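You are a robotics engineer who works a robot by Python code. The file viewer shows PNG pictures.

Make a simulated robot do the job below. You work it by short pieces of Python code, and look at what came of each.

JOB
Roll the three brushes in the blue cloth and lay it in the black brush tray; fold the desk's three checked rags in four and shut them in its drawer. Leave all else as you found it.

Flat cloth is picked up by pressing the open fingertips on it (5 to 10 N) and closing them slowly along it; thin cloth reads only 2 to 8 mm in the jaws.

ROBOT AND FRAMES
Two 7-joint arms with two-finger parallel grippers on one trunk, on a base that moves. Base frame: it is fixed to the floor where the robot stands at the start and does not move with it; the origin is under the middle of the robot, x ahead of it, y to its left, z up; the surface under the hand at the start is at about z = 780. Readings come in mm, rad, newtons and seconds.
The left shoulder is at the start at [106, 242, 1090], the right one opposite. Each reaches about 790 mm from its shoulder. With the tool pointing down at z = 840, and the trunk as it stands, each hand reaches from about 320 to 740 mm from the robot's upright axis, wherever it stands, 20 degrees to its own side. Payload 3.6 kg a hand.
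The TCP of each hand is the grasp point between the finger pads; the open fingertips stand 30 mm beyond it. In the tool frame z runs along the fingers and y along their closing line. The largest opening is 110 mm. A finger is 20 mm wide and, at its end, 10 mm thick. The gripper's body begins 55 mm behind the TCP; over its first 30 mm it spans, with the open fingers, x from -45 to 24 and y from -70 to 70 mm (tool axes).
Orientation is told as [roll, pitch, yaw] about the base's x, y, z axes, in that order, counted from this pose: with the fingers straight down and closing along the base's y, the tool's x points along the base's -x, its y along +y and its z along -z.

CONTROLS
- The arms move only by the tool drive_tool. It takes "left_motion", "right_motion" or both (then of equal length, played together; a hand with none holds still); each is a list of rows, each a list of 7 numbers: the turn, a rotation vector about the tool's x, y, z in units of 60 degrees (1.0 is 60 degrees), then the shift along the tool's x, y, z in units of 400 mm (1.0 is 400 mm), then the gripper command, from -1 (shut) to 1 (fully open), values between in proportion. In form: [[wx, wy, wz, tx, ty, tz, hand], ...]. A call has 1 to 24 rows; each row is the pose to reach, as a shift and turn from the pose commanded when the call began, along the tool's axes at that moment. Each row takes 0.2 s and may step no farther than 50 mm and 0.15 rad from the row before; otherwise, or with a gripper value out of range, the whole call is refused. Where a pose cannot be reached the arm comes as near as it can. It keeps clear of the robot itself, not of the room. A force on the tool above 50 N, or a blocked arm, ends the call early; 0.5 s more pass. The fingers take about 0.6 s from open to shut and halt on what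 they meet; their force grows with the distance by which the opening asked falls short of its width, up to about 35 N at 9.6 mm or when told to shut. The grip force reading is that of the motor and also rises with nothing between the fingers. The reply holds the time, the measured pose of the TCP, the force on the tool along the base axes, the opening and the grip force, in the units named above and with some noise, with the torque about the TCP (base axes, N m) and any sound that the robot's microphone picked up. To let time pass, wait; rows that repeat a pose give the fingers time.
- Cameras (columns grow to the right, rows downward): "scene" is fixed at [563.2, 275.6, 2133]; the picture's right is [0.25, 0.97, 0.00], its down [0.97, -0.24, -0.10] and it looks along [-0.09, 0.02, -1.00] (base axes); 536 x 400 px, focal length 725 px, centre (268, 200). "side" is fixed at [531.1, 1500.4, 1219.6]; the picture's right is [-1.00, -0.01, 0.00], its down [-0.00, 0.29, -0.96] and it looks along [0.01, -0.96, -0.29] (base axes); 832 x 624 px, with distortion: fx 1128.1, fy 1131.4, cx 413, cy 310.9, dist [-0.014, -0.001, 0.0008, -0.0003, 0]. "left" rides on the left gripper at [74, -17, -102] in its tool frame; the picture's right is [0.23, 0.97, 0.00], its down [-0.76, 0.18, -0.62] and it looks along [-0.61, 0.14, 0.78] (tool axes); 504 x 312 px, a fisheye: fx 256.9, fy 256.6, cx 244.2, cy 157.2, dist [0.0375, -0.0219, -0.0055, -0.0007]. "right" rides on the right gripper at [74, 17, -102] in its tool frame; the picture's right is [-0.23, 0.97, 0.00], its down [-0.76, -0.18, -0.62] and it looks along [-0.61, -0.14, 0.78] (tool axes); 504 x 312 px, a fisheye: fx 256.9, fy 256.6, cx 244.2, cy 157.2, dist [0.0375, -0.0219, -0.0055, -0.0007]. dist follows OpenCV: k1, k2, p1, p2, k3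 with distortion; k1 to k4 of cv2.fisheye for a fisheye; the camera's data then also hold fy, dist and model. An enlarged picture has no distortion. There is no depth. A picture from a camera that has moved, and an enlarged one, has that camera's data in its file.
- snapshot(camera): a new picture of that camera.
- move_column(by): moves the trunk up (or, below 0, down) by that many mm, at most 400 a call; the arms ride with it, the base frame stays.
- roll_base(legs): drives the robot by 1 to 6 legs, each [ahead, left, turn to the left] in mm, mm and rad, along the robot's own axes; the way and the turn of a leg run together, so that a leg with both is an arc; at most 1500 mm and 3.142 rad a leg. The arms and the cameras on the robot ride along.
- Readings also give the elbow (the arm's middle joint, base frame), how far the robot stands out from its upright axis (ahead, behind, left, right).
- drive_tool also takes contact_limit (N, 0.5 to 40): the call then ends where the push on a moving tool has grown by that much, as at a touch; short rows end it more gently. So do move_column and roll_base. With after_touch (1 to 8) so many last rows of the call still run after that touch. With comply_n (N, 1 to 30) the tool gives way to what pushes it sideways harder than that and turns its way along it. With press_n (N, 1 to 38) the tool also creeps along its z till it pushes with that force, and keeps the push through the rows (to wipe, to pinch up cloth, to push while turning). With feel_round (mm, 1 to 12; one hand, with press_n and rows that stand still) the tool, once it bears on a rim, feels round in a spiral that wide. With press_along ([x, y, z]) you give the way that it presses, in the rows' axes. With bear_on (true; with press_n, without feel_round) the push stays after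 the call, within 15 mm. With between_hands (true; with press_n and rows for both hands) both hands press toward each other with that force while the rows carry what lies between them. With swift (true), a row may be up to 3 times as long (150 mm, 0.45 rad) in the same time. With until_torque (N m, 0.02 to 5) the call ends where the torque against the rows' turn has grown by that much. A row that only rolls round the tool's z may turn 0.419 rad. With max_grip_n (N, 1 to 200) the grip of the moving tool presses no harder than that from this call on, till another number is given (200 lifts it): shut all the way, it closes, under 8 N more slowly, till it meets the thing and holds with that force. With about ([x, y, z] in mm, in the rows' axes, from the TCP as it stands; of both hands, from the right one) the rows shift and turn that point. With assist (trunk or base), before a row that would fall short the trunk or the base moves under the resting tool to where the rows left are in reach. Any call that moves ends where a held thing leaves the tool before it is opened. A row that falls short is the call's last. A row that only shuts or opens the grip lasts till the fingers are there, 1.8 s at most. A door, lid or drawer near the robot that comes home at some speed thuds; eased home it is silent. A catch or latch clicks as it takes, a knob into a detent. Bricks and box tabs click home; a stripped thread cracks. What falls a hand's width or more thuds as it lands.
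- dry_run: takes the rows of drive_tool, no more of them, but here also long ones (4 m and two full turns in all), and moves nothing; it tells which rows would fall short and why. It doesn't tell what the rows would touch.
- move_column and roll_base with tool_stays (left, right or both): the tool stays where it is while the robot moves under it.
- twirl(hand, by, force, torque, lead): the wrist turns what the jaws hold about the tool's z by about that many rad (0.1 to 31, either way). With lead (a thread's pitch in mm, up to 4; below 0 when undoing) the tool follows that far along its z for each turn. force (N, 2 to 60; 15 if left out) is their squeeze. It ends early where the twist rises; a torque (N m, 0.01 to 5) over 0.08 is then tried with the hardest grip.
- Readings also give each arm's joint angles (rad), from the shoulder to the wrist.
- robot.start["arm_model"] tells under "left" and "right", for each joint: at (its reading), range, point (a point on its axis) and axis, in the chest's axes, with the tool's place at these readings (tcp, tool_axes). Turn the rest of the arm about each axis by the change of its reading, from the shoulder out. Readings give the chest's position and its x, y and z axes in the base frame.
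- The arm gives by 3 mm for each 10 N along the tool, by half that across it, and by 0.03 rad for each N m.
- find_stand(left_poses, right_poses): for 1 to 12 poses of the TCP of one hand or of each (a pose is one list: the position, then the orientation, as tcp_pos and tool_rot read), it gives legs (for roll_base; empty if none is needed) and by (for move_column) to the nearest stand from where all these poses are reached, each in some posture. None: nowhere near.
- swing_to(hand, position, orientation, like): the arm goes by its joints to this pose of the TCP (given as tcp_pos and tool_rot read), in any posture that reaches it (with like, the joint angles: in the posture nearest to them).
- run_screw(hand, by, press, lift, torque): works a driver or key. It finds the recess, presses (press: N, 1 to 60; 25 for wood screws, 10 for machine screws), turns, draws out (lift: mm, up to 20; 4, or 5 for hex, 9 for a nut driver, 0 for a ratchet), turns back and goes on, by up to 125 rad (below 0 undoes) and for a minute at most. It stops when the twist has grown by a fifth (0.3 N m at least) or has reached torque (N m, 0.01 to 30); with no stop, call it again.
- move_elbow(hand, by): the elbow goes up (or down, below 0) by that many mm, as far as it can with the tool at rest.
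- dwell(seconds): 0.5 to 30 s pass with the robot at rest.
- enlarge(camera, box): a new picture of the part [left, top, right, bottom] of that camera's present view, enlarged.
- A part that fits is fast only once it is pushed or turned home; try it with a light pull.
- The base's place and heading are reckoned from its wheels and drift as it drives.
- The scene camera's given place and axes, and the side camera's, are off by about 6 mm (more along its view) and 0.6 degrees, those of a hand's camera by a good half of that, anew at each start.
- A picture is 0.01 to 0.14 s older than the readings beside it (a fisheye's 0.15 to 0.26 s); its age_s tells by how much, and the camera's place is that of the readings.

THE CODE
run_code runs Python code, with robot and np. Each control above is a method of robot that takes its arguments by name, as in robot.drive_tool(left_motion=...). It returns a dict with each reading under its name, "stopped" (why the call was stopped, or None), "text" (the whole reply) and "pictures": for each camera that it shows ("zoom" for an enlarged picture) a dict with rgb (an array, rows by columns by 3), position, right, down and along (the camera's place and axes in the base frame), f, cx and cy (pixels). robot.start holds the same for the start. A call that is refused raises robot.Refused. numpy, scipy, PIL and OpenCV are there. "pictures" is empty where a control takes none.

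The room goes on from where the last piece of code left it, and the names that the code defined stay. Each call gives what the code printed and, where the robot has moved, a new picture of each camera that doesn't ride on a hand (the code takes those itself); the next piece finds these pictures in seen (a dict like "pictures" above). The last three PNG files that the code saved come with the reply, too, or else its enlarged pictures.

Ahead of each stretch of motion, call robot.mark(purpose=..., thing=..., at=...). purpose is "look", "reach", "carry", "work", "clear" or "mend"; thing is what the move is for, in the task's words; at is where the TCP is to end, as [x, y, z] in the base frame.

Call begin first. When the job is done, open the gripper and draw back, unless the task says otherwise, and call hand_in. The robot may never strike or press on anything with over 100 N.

Request:
begin()

```text
The code runs in /workdir/runs/start0.
clock: 0.0
left_tcp_pos: [327.2, 476.4, 1031.1]
left_tool_rot: [-0.004, -0.005, 0.007]
left_wrist_force: [0.0, 0.0, 0.0]
left_torque: [0.0, 0.0, 0.0]
left_opening: 110.2
left_finger_force: 0.1
left_joint angles: [1.948, -0.178, 1.216, 2.112, 0.417, 2.306, 0.309]
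left_elbow: [414.0, 213.1, 1142.2]
right_tcp_pos: [474.2, 47.8, 933.8]
right_tool_rot: [0.005, 0.003, -0.007]
right_wrist_force: [0.0, 0.0, 0.0]
right_torque: [0.0, 0.0, 0.0]
right_opening: 110.2
right_finger_force: 0.0
right_joint angles: [1.953, 0.079, -1.625, 1.555, -2.016, 1.848, -2.248]
right_elbow: [417.0, -237.0, 1132.0]
trunk travel left (down, up): [-208.0, 555.0]
robot x, y, heading: [0.1, 1.0, -0.002]
stands out: [530.0, 270.0, 550.0, 300.0]
chest position: [87.8, 0.2, 1095.0]
chest axes: [[0.9702, 0.0, -0.2424], [0.0, 1.0, -0.0001], [0.2424, 0.0001, 0.9702]]
at 0 s; pictures: scene, side
```

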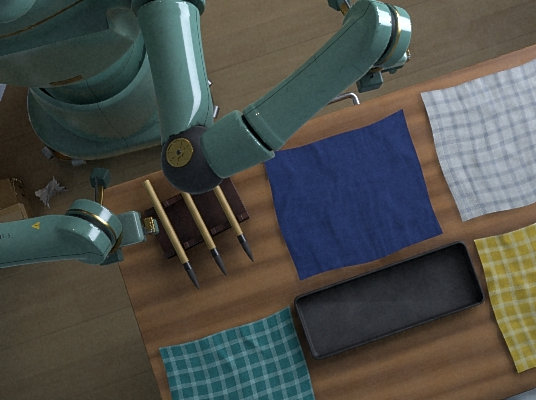

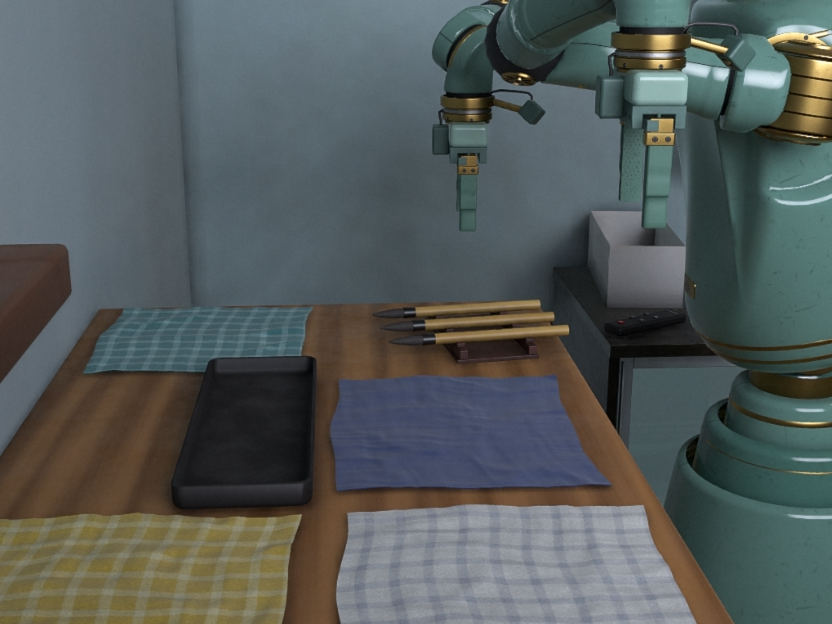

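```python
import numpy as np, cv2
from PIL import Image
print(robot.start.keys())
for k,v in robot.start.items():
    if k not in('pictures','text'): print(k,v)
P={}
for c in ['scene','side','left','right']:
    r=robot.snapshot(camera=c)
    P[c]=r['pictures'][c]
    print(c,{k:v for k,v in P[c].items() if k!='rgb'})
def save(p,name,s=2):
    a=p['rgb'] if isinstance(p,dict) else p
    Image.fromarray(a).resize((int(a.shape[1]*s),int(a.shape[0]*s)),Image.LANCZOS).save(name)
save(P['scene'],'scene.png',2.5);save(P['left'],'left.png');save(P['right'],'right.png')
```

```text
dict_keys(['stopped', 'text', 'clock', 'left_tcp_pos', 'left_tool_rot', 'left_wrist_force', 'left_torque', 'left_opening', 'left_finger_force', 'left_joint angles', 'left_elbow', 'right_tcp_pos', 'right_tool_rot', 'right_wrist_force', 'right_torque', 'right_opening', 'right_finger_force', 'right_joint angles', 'right_elbow', 'trunk travel left (down, up)', 'robot x, y, heading', 'stands out', 'chest position', 'chest axes', 'pictures', 'arm_model'])
stopped None
clock 0.0
left_tcp_pos [327.2, 476.4, 1031.1]
left_tool_rot [-0.004, -0.005, 0.007]
left_wrist_force [0.0, 0.0, 0.0]
left_torque [0.0, 0.0, 0.0]
left_opening 110.2
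left_finger_force 0.1
left_joint angles [1.948, -0.178, 1.216, 2.112, 0.417, 2.306, 0.309]
left_elbow [414.0, 213.1, 1142.2]
right_tcp_pos [474.2, 47.8, 933.8]
right_tool_rot [0.005, 0.003, -0.007]
right_wrist_force [0.0, 0.0, 0.0]
right_torque [0.0, 0.0, 0.0]
right_opening 110.2
right_finger_force 0.0
right_joint angles [1.953, 0.079, -1.625, 1.555, -2.016, 1.848, -2.248]
right_elbow [417.0, -237.0, 1132.0]
trunk travel left (down, up) [-208.0, 555.0]
robot x, y, heading [0.1, 1.0, -0.002]
stands out [530.0, 270.0, 550.0, 300.0]
chest position [87.8, 0.2, 1095.0]
chest axes [[0.9702, 0.0, -0.2424], [0.0, 1.0, -0.0001], [0.2424, 0.0001, 0.9702]]
arm_model {'left': {'at': [1.94831, -0.17837, 1.21667, 2.11115, 0.41644, 2.30471, 0.3091], 'range': [[-1.15192, 2.96706], [-0.40143, 2.56563], [-2.56563, 2.56563], [0.03491, 2.51327], [-2.86234, 2.86234], [-2.86234, 2.86234], [-3.00197, 3.00197]], 'point': [[19.2, 173.5, 0.2], [19.2, 241.6, 0.2], [104.8, 225.0, 34.2], [305.4, 213.1, 124.7], [287.4, 303.9, 152.7], [199.7, 476.8, 180.5], [213.3, 476.6, 127.3]], 'axis': [[0.0, -1.0, -0.0001], [-0.3692, -0.0001, 0.9294], [-0.9146, 0.1774, -0.3633], [-0.4034, -0.3415, 0.8489], [0.4478, -0.8828, -0.1423], [-0.375, -0.825, 0.4228], [-0.2488, 0.0032, 0.9685]], 'slides': [False, False, False, False, False, False, False], 'tcp': [246.9, 476.2, -3.5], 'tool_axes': [[-0.9685, -0.0066, -0.2488], [-0.0056, 1.0, -0.0048], [0.2488, -0.0032, -0.9685]]}, 'right': {'at': [1.95215, 0.07784, -1.6242, 1.55596, -2.01516, 1.8483, -2.24833], 'range': [[-1.15192, 2.96706], [-0.40143, 2.56563], [-2.56563, 2.56563], [0.03491, 2.51327], [-2.86234, 2.86234], [-2.86234, 2.86234], [-3.00197, 3.00197]], 'point': [[19.2, -173.8, 0.1], [19.2, -241.9, 0.1], [105.8, -249.1, 34.9], [310.5, -237.1, 115.5], [347.2, -148.1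, 125.0], [367.9, 46.6, 122.0], [381.1, 46.8, 68.6]], 'axis': [[0.0, -1.0, -0.0001], [0.3729, 0.0001, -0.9279], [0.9251, -0.0777, 0.3717], [-0.3685, 0.0531, 0.9281], [0.1056, 0.9943, -0.015], [-0.5321, 0.5499, -0.6438], [0.2397, 0.0049, -0.9708]], 'slides': [False, False, False, False, False, False, False], 'tcp': [413.4, 47.5, -62.4], 'tool_axes': [[-0.9708, 0.0067, -0.2397], [0.0054, 1.0, 0.0064], [0.2397, 0.0049, -0.9708]]}}
scene {'position': array([ 563.2,  275.6, 2133. ]), 'right': array([0.2451, 0.9695, 0.    ]), 'down': array([ 0.9651, -0.244 , -0.095 ]), 'along': array([-0.0921,  0.0233, -0.9955]), 'f': 725.4, 'cx': 268.0, 'cy': 200.0, 'age_s': 0.016}
side {'position': array([ 531.1, 1500.4, 1219.6]), 'right': array([-0.9999, -0.0103,  0.    ]), 'down': array([-0.003 ,  0.2892, -0.9573]), 'along': array([ 0.0098, -0.9572, -0.2892]), 'f': 1128.1, 'cx': 413.0, 'cy': 310.9, 'fy': 1131.4, 'dist': array([-0.014 , -0.001 ,  0.0008, -0.0003,  0.    ]), 'model': 'radial', 'age_s': 0.034}
left {'position': array([ 252.5,  460. , 1134. ]), 'right': array([-0.233 ,  0.9725, -0.0045]), 'down': array([0.7568, 0.1842, 0.6271]), 'along': array([ 0.6107,  0.1427, -0.7789]), 'f': 256.9, 'cx': 244.2, 'cy': 157.2, 'fy': 256.6, 'dist': array([ 0.0375, -0.0219, -0.0055, -0.0007]), 'model': 'fisheye', 'age_s': 0.214}
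right {'position': array([ 401.1,   64.9, 1036.2]), 'right': array([0.2344, 0.9722, 0.0037]), 'down': array([ 0.7624, -0.1862,  0.6198]), 'along': array([ 0.6032, -0.1424, -0.7848]), 'f': 256.9, 'cx': 244.2, 'cy': 157.2, 'fy': 256.6, 'dist': array([ 0.0375, -0.0219, -0.0055, -0.0007]), 'model': 'fisheye', 'age_s': 0.212}
at 0 s; pictures: scene.png, left.png, right.png
```

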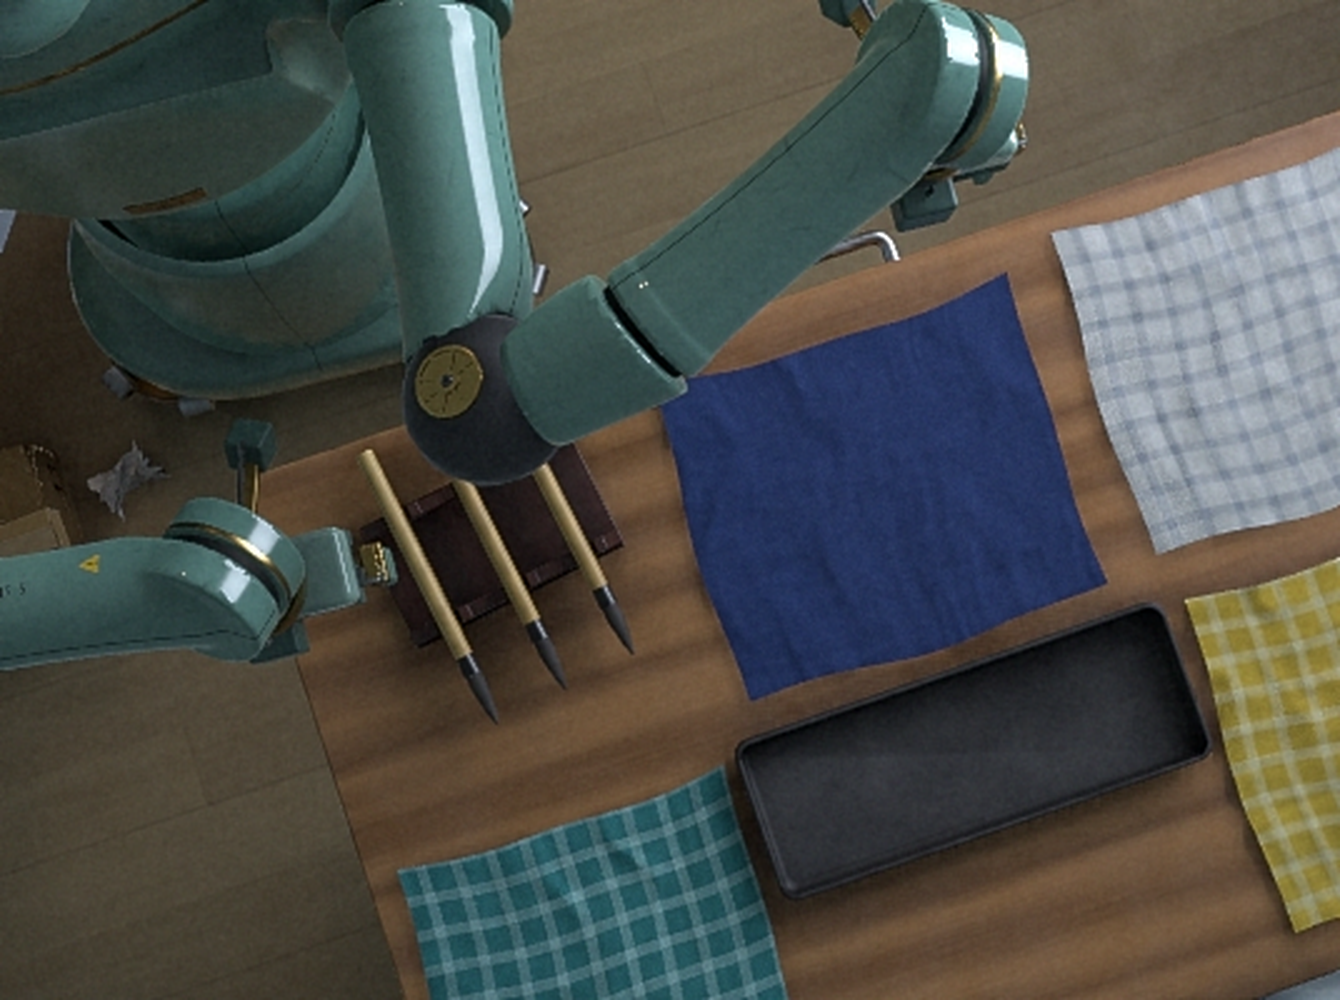

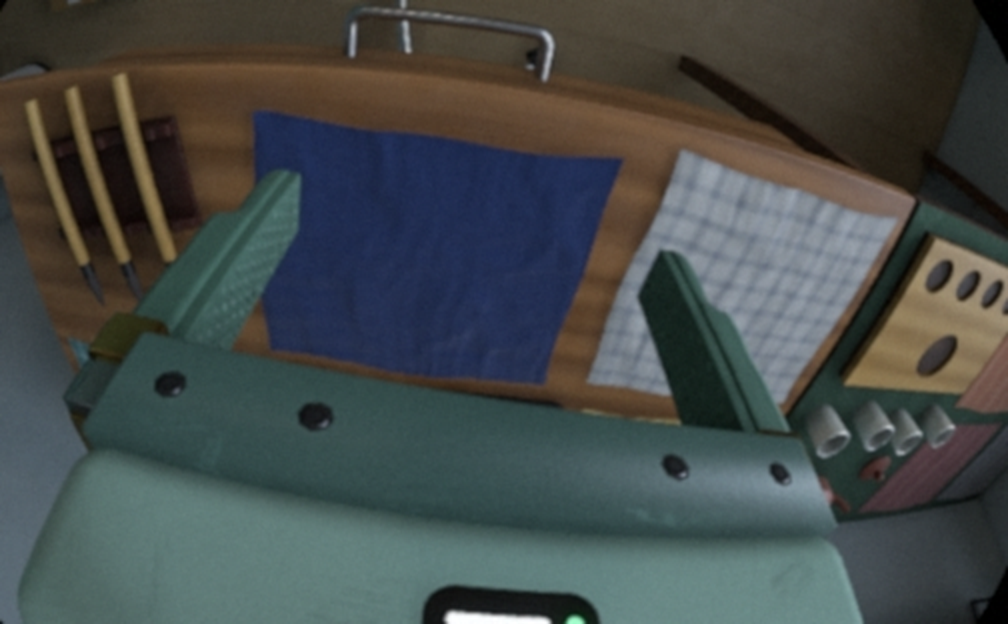

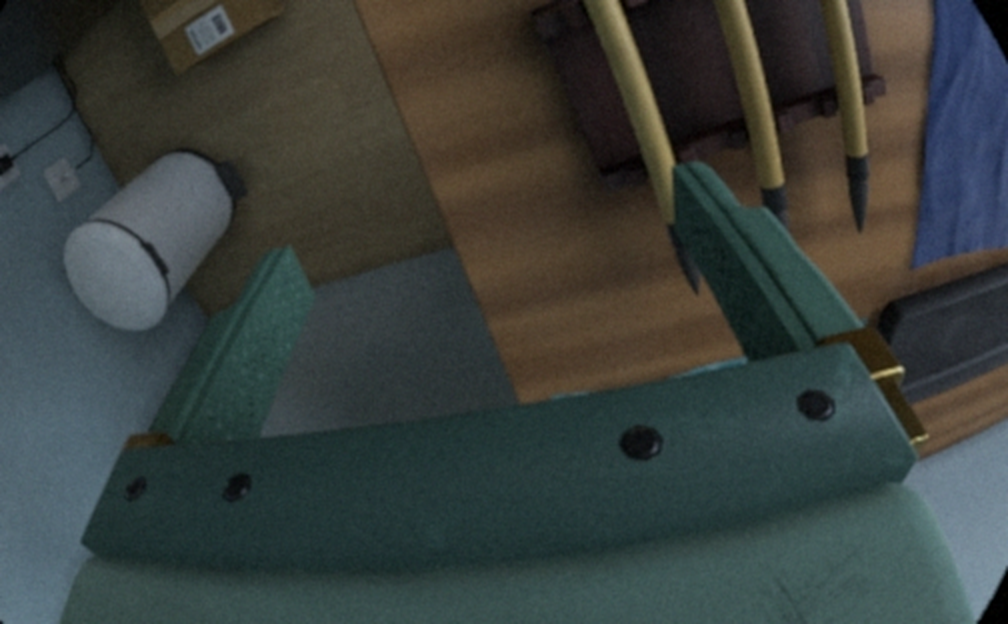

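```python
from scipy.spatial.transform import Rotation as Rot
from PIL import ImageDraw
def proj(p,X):
    X=np.asarray(X,float); d=X-p['position']
    x=d@p['right'];y=d@p['down'];z=d@p['along']
    fx=p['f'];fy=p.get('fy',fx);m=p.get('model')
    if m=='fisheye':
        r=np.hypot(x,y)+1e-9;th=np.arctan2(r,z);k=p['dist']
        td=th*(1+k[0]*th**2+k[1]*th**4+k[2]*th**6+k[3]*th**8)
        u=x/r*td;v=y/r*td
        u=np.where(th>1.35,1e3,u)
    else:
        u=x/z;v=y/z
        if m=='radial':
            k=p['dist'];r2=u*u+v*v;f=1+k[0]*r2+k[1]*r2*r2+k[4]*r2**3
            u,v=u*f+2*k[2]*u*v+k[3]*(r2+2*u*u),v*f+k[2]*(r2+2*v*v)+2*k[3]*u*v
        u=np.where(z<=0,1e3,u)
    return np.stack([u*fx+p['cx'],v*fy+p['cy']],-1)
def ray(p,u,v):
    fx=p['f'];fy=p.get('fy',fx);m=p.get('model')
    K=np.array([[fx,0,p['cx']],[0,fy,p['cy']],[0,0,1.]])
    pt=np.array([[[u,v]]],float)
    if m=='fisheye': a,b=cv2.fisheye.undistortPoints(pt,K,np.array(p['dist'],float))[0,0]
    elif m=='radial': a,b=cv2.undistortPoints(pt,K,np.array(p['dist'],float))[0,0]
    else: a,b=(u-p['cx'])/fx,(v-p['cy'])/fy
    d=a*p['right']+b*p['down']+p['along'];return d/np.linalg.norm(d)
def onz(p,u,v,z=780):
    d=ray(p,u,v);return p['position']+d*(z-p['position'][2])/d[2]
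def tri(*obs):
    A=np.zeros((3,3));b=np.zeros(3)
    for p,u,v in obs:
        d=ray(p,u,v);M=np.eye(3)-np.outer(d,d);A+=M;b+=M@p['position']
    X=np.linalg.solve(A,b)
    return X,[float(np.linalg.norm(np.cross(X-p['position'],ray(p,u,v)))) for p,u,v in obs]
def ortho(p,name,xr=(250,1000),yr=(-50,1000),z=780,s=1.3,grid=50,pts=None,gain=1.0):
    # picture: right = +y, down = +x
    W=int((yr[1]-yr[0])*s);H=int((xr[1]-xr[0])*s)
    ys=yr[0]+np.arange(W)/s;xs=xr[0]+np.arange(H)/s
    Y,X=np.meshgrid(ys,xs);uv=proj(p,np.stack([X,Y,np.full_like(X,z)],-1)).astype(np.float32)
    im=cv2.remap(p['rgb'],uv[...,0],uv[...,1],cv2.INTER_CUBIC)
    im=np.clip(im.astype(float)*gain,0,255).astype(np.uint8)
    I=Image.fromarray(im);D=ImageDraw.Draw(I,'RGBA')
    if grid:
        for x in range(int(np.ceil(xr[0]/grid)*grid),int(xr[1]),grid):
            D.line([(0,(x-xr[0])*s),(W,(x-xr[0])*s)],fill=(255,255,255,60));D.text((2,(x-xr[0])*s),str(x),fill=(255,255,0))
        for y in range(int(np.ceil(yr[0]/grid)*grid),int(yr[1]),grid):
            D.line([((y-yr[0])*s,0),((y-yr[0])*s,H)],fill=(255,255,255,60));D.text(((y-yr[0])*s+2,2),str(y),fill=(255,255,0))
    for q in (pts or []):
        a,b=(q[1]-yr[0])*s,(q[0]-xr[0])*s;D.ellipse([a-3,b-3,a+3,b+3],outline=(255,0,0,255))
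    if name: I.save(name)
    return I
ortho(P['scene'],'o1.png',gain=1.3);ortho(P['side'],'o2.png',gain=1.3);ortho(P['left'],'o3.png',gain=1.5)
```

```text
at 0 s; pictures: o1.png, o2.png, o3.png
```

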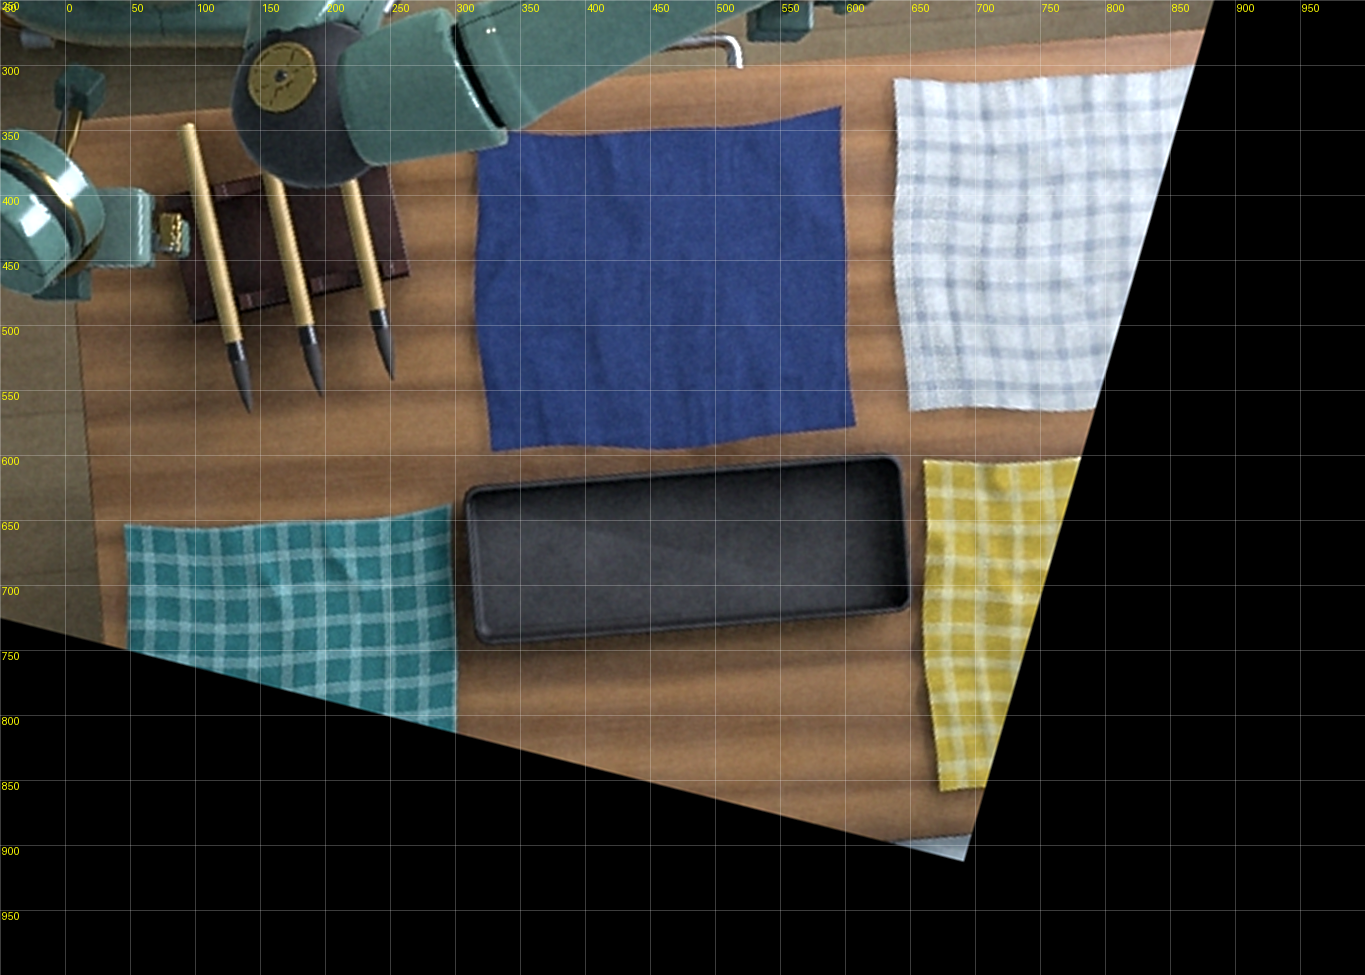

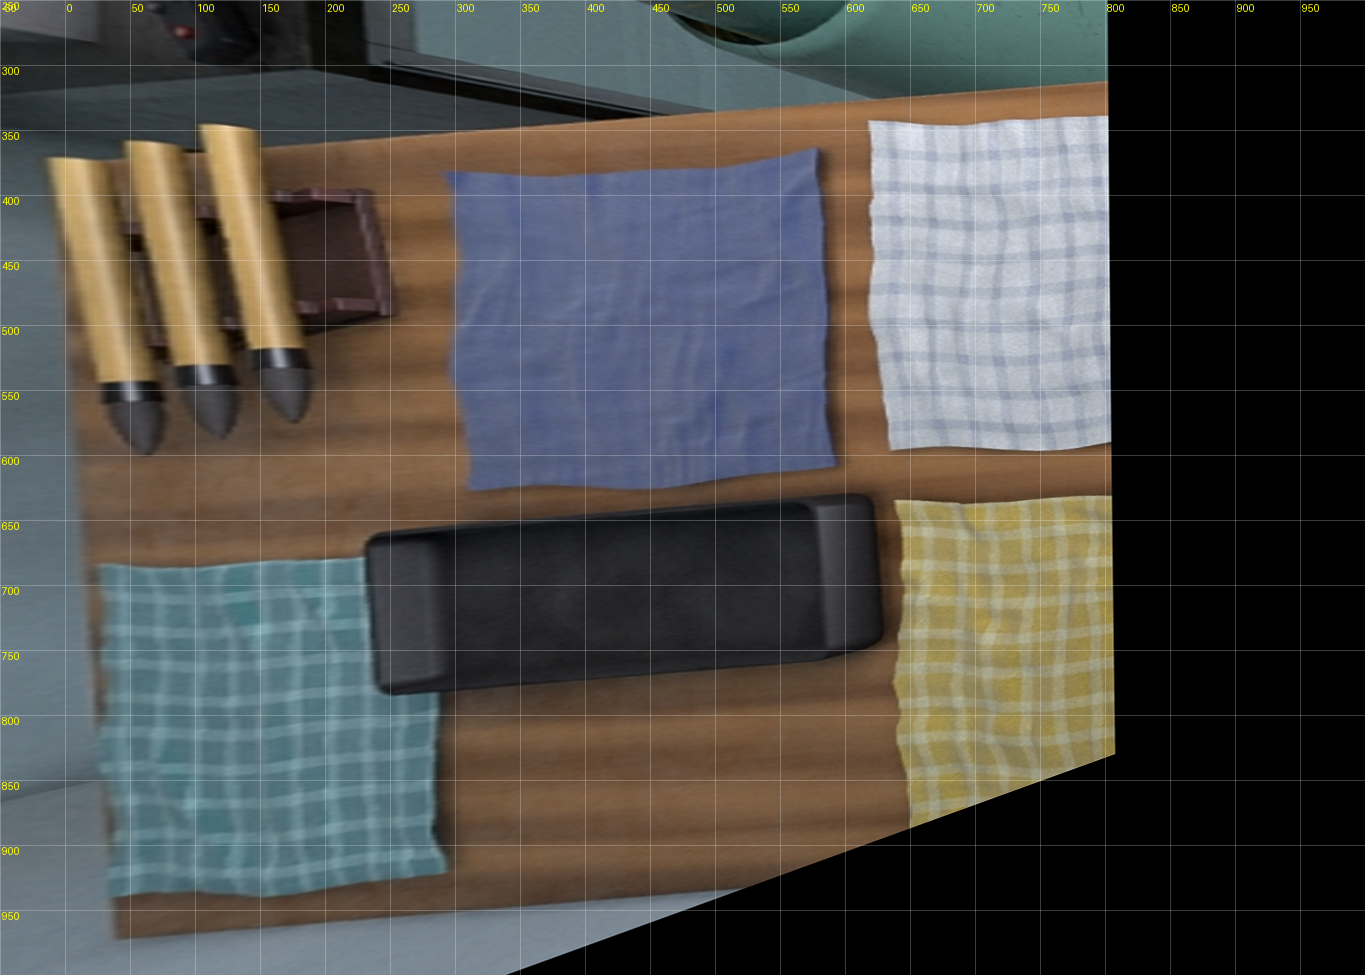

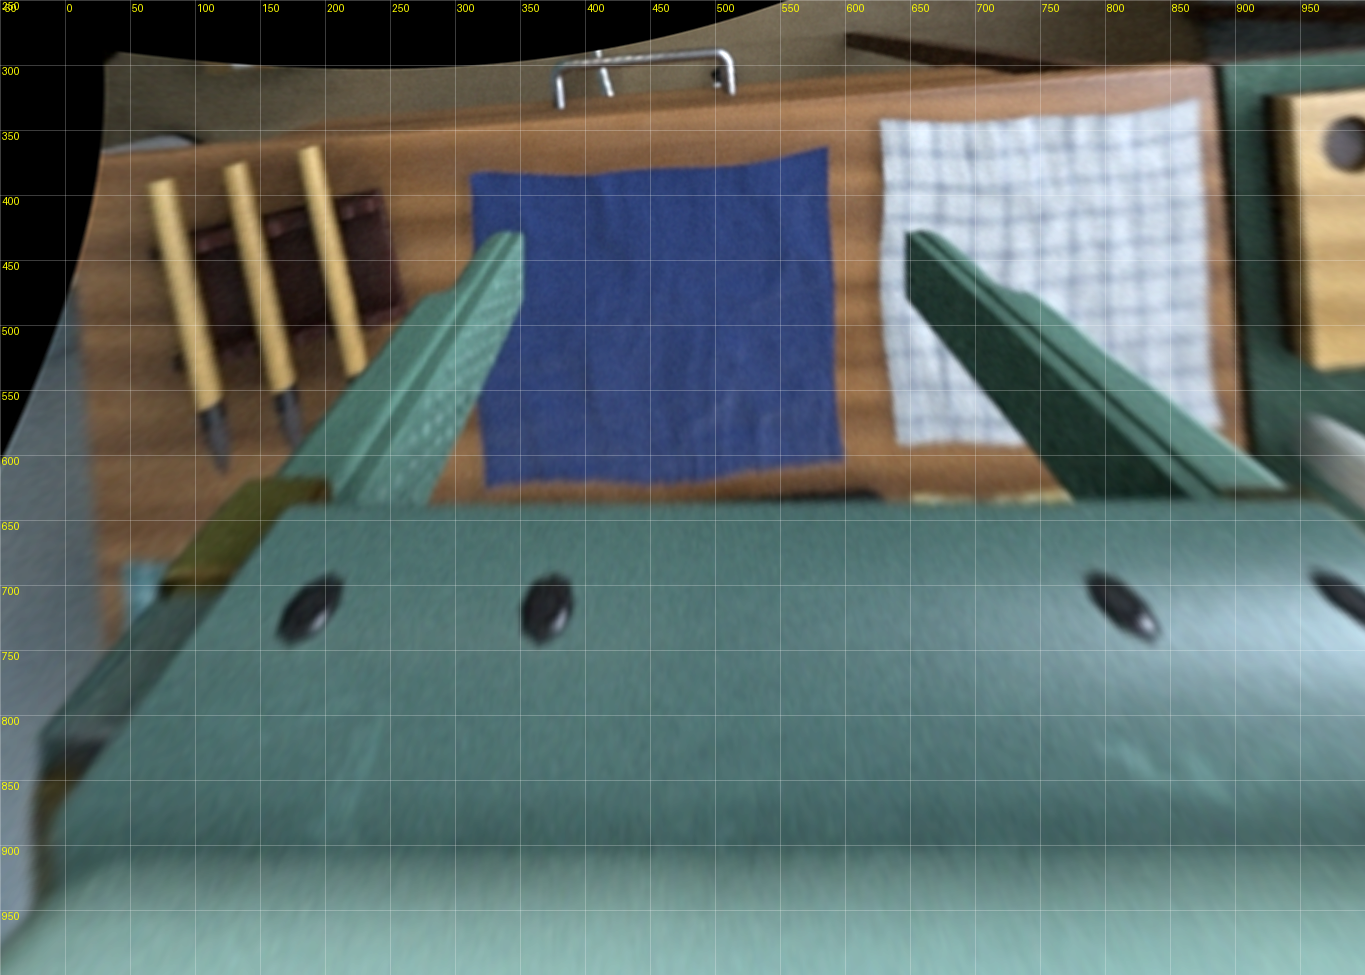

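```python
def zoom(cam,box):
    r=robot.enlarge(camera=cam,box=box);return r['pictures']['zoom']
Z1=zoom('side',[360,270,600,400]);Z2=zoom('side',[400,60,580,250]);Z3=zoom('scene',[120,160,280,300])
for z in (Z1,Z2,Z3): print(z['rgb'].shape,{k:v for k,v in z.items() if k!='rgb'})
save(Z1,'z1.png',1);save(Z2,'z2.png',1);save(Z3,'z3.png',1)
```

```text
(627, 832, 3) {'position': array([ 531.1, 1500.4, 1219.6]), 'right': array([-0.9999, -0.0103,  0.    ]), 'down': array([-0.003 ,  0.2892, -0.9573]), 'along': array([ 0.0098, -0.9572, -0.2892]), 'f': 3909.8, 'cx': 183.5, 'cy': 230.4, 'age_s': 0.034}
(627, 832, 3) {'position': array([ 531.1, 1500.4, 1219.6]), 'right': array([-0.9999, -0.0103,  0.    ]), 'down': array([-0.003 ,  0.2892, -0.9573]), 'along': array([ 0.0098, -0.9572, -0.2892]), 'f': 3726.3, 'cx': 161.2, 'cy': 827.7, 'age_s': 0.034}
(400, 536, 3) {'position': array([ 563.2,  275.6, 2133. ]), 'right': array([0.2451, 0.9695, 0.    ]), 'down': array([ 0.9651, -0.244 , -0.095 ]), 'along': array([-0.0921,  0.0233, -0.9955]), 'f': 2072.7, 'cx': 462.3, 'cy': 114.3, 'age_s': 0.016}
at 0 s; pictures: z1.png, z2.png, z3.png
```

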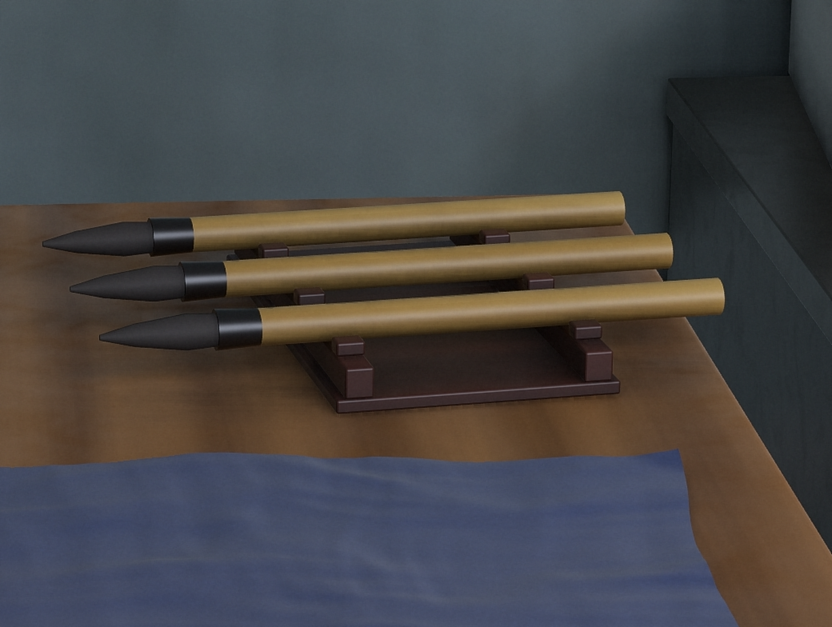

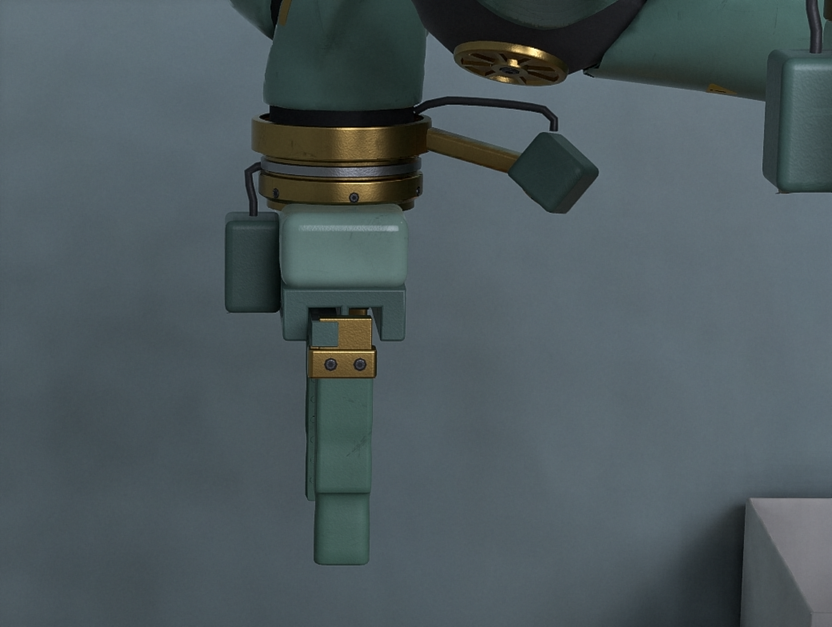

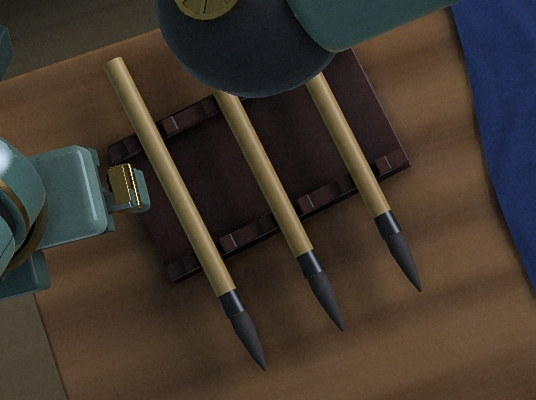

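```python
from scipy.optimize import least_squares
def o2ray(p,px,py,s=1.3,x0=250,y0=-50,z=780):
    X=np.array([py/s+x0,px/s+y0,z]);d=X-p['position'];d/=np.linalg.norm(d)
    return np.array([d@p['right'],d@p['down'],d@p['along']])
def pxray(p,u,v):
    d=ray(p,u,v);return np.array([d@p['right'],d@p['down'],d@p['along']])
obs=[]
def O(c,n,px,py): obs.append((c,n,o2ray(P[c],px,py)))
for n,q in dict(bNL=(841,106),bFL=(856,426),bFR=(491,451),wNR=(894,79),wFR=(909,410),yNR=(924,460),tNR=(124,524)).items(): O('scene',n,*q)
for n,q in dict(bNL=(819,148),bFL=(838,466),bFR=(468,490),bNR=(443,171),wNR=(868,121),wFR=(889,450),yNR=(894,500),tNR=(98,564)).items(): O('side',n,*q)
for n,q in dict(bNL=(828,147),bFL=(844,460),bFR=(486,487),bNR=(471,173),wNR=(880,119),wFR=(897,444),tNR=(122,563),Abutt=(161,181),Bbutt=(235,164),Cbutt=(309,147),Afer=(211,407),Bfer=(286,391)).items(): O('left',n,*q)
for n,q in dict(Atip=(265,371),Btip=(342,331),Ctip=(420,292),Afer=(227,293),Bfer=(304,254),Cfer=(382,214),Abutt=(113,60)).items(): obs.append(('scene',n,pxray(Z3,*q)))
for n,q in dict(Atip=(42,244),Btip=(69,290),Ctip=(99,338),Afer=(192,234),Bfer=(225,279),Cfer=(261,326),Abutt=(623,208),Bbutt=(671,250),Cbutt=(722,296)).items(): obs.append(('side',n,pxray(Z1,*q)))
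for n,q in dict(Atip=(697,294),Ctip=(861,232),Bfer=(773,187),Cfer=(856,156),bFR=(912,269)).items(): obs.append(('right',n,pxray(P['right'],q[0]/2-.25,q[1]/2-.25)))
obs.append(('side','Rf',pxray(Z2,341.5,564)))
def Rtool(rot): return Rot.from_euler('xyz',rot).as_matrix()@np.diag([-1.,1,-1])
Rf=np.array(robot.start['right_tcp_pos'])+Rtool(robot.start['right_tool_rot'])@np.array([0,64,30])
names=sorted({o[1] for o in obs});cams=['scene','side','left','right']
def corr(p,e):
    q=dict(p);R=Rot.from_rotvec(e[3:]).as_matrix();q['position']=p['position']+e[:3]
    for k in('right','down','along'): q[k]=R@p[k]
    return q
def res(v):
    E=v[:24].reshape(4,6);X=dict(zip(names,v[25:].reshape(-1,3)));r=[]
    C={c:corr(P[c],E[i]) for i,c in enumerate(cams)}
    for c,n,d in obs:
        q=C[c];w=X[n]-q['position'];w=np.array([w@q['right'],w@q['down'],w@q['along']]);w/=np.linalg.norm(w)
        r+=list((w-d)/dict(scene=.0008,side=.0007,left=.003,right=.004)[c])
    for i,c in enumerate(cams):
        r+=list(E[i,:3]/(7 if i<2 else 4))+list(E[i,3:]/(.0105 if i<2 else .007))
    for n in names:
        if n[0] in 'bwyt': r.append((X[n][2]-v[24])/1.)
    r.append((v[24]-781)/6);r+=list((X['Rf']-Rf)/3)
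    return np.array(r)
v0=np.r_[np.zeros(24),780,np.tile([500,300,790.],len(names))]
S=least_squares(res,v0,x_scale='jac');print(S.cost,len(S.fun),S.x[24]);np.set_printoptions(precision=3,suppress=True)
E=dict(zip(cams,S.x[:24].reshape(4,6)));print(E)
X=dict(zip(names,S.x[25:].reshape(-1,3)))
for n in names: print(n,X[n].round(1))
print(Rf)
```

```text
18.91664023721287 183 783.3092310505692
{'scene': array([ 4.406,  2.94 , -9.158, -0.004, -0.017, -0.002]), 'side': array([-4.076,  3.684,  2.56 ,  0.003, -0.003,  0.001]), 'left': array([-1.331,  0.468,  5.337,  0.005,  0.   , -0.005]), 'right': array([ 0.233, -2.993, -2.468, -0.007, -0.   , -0.002])}
Abutt [379.3  95.3 801.5]
Afer [541.7 131.1 802.3]
Atip [595.5 141.5 800.7]
Bbutt [367.1 148.6 801.4]
Bfer [530.  184.8 802.3]
Btip [583.5 195.6 801.1]
Cbutt [355.1 202.5 801.3]
Cfer [517.3 238.5 802.4]
Ctip [571.2 250.3 801.7]
Rf [475.1 112.2 903.1]
bFL [606.5 602.3 782.3]
bFR [624.6 324.2 783.2]
bNL [363.2 590.2 782.7]
bNR [382.  312.7 784.2]
tNR [680.6  43.7 783.1]
wFR [594.2 642.6 782.7]
wNR [342.7 630.  783.4]
yNR [631.8 652.5 784.8]
[474.56  111.948 904.121]
at 0 s; pictures: none, as the robot has not moved
```

```python
def snap(c):
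    p=robot.snapshot(camera=c)['pictures'][c]
    return corr(p,E[c]) if c in('scene','side') else p
def zoom(c,box):
    p=robot.enlarge(camera=c,box=[int(round(b)) for b in box])['pictures']['zoom']
    return corr(p,E[c]) if c in('scene','side') else p
def bright(p,g=1.6):
    a=p['rgb'] if isinstance(p,dict) else p
    return (255*(a/255.)**(1/g)).astype(np.uint8)
Za=zoom('left',[130,0,330,90]);Zb=zoom('scene',[150,0,536,200]);Zc=zoom('left',[300,0,504,160])
save(bright(Za),'z1.png',2);save(bright(Zb),'z2.png',2);save(bright(Zc),'z3.png',2)
```

```text
at 0 s; pictures: z1.png, z2.png, z3.png
```

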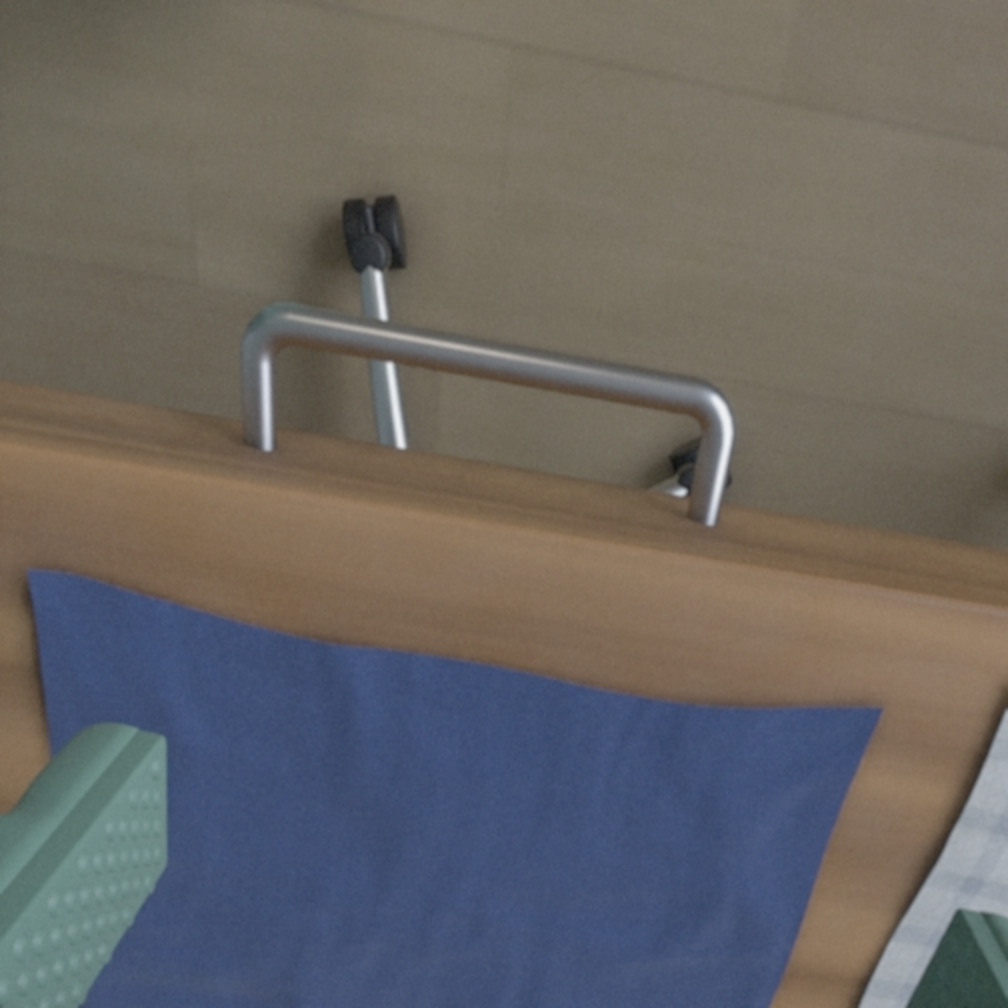

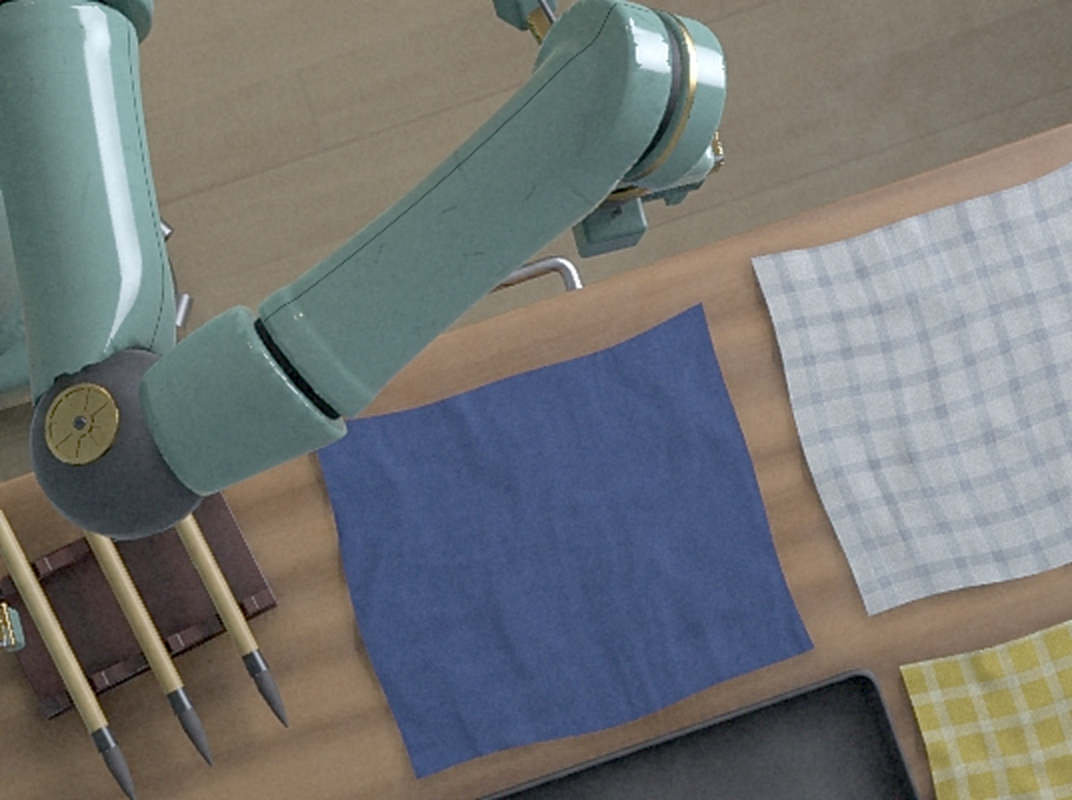

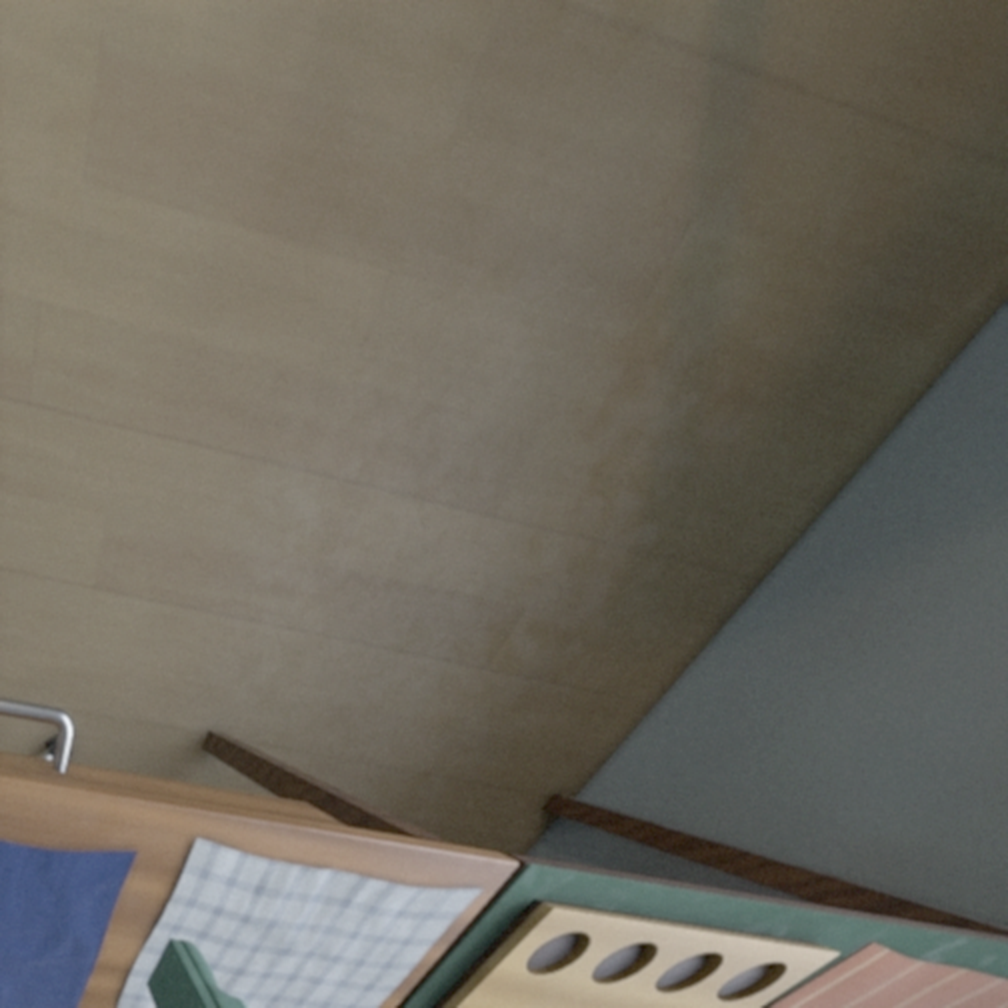

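```python
Zal=corr(Za,E['left']);Zcl=corr(Zc,E['left'])
print('handle corner',tri((Zal,716/2,399/2),(Zb,566/2,266/2)))
print('caster',onz(Zal,372/2,228/2,30),onz(Zal,700/2,465/2,30),'leg',onz(Zcl,210/2,740/2,0),onz(Zcl,552/2,805/2,0),'wall',onz(Zcl,1000/2,310/2,0))
for z in (700,710,720,730):
    print(z,[onz(Zal,u/2,v/2,z).round(0) for u,v in [(265,322),(716,399),(259,449),(703,522)]])
Ps=corr(P['scene'],E['scene']);Pd=corr(P['side'],E['side']);Pl=corr(P['left'],E['left'])
print('base wheels',[onz(Ps,u/2.5,v/2.5,60).round(0) for u,v in [(115,385),(195,412),(545,275),(528,205),(68,260),(330,385)]])
print('desk',onz(Pd,100,309,783),onz(Pd,545,303,783),onz(Pd,732,623,783),onz(Zcl,520/2,857/2,783))
print('tray',[tri((Ps,a/2.5,b/2.5),(Pd,c,d)) for a,b,c,d in [(737,748,315,358),(785,893,210,359),(1158,604,311,481),(1210,752,173,486)]])
ortho(Ps,'o1.png',z=783,gain=1.3);ortho(Pd,'o2.png',z=783,gain=1.3)
```

```text
handle corner (array([299.567, 522.619, 689.876]), [1.7536678557205723, 1.7536678557207217])
caster [318.575 297.977  30.   ] [423.597 611.083  30.   ] leg [342.656 933.074   0.   ] [ 282.97  1782.323    0.   ] wall [-412.822 1765.294    0.   ]
700 [array([312., 363., 700.]), array([298., 520., 700.]), array([351., 363., 700.]), array([338., 527., 700.])]
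710 [array([310., 366., 710.]), array([297., 518., 710.]), array([349., 365., 710.]), array([336., 525., 710.])]
720 [array([309., 368., 720.]), array([296., 517., 720.]), array([346., 368., 720.]), array([334., 524., 720.])]
730 [array([307., 370., 730.]), array([295., 515., 730.]), array([344., 370., 730.]), array([332., 522., 730.])]
base wheels [array([ 127., -266.,   60.]), array([ 180., -184.,   60.]), array([125., 243.,  60.]), array([ 41., 244.,  60.]), array([ -28., -286.,   60.]), array([188., -27.,  60.])]
desk [966.614  56.302 783.   ] [365.23  26.79 783.  ] [312.731 810.608 783.   ] [298.621 886.432 783.   ]
tray [(array([653.697, 306.117, 801.472]), [1.2765288004943107, 1.2765288004943025]), (array([766.459, 314.177, 802.636]), [2.895520360499721, 2.8955203604994955]), (array([627.587, 628.345, 804.044]), [2.372588174645563, 2.37258817464582]), (array([741.838, 636.615, 802.96 ]), [0.40986534924712154, 0.4098653492472917])]
at 0 s; pictures: o1.png, o2.png
```

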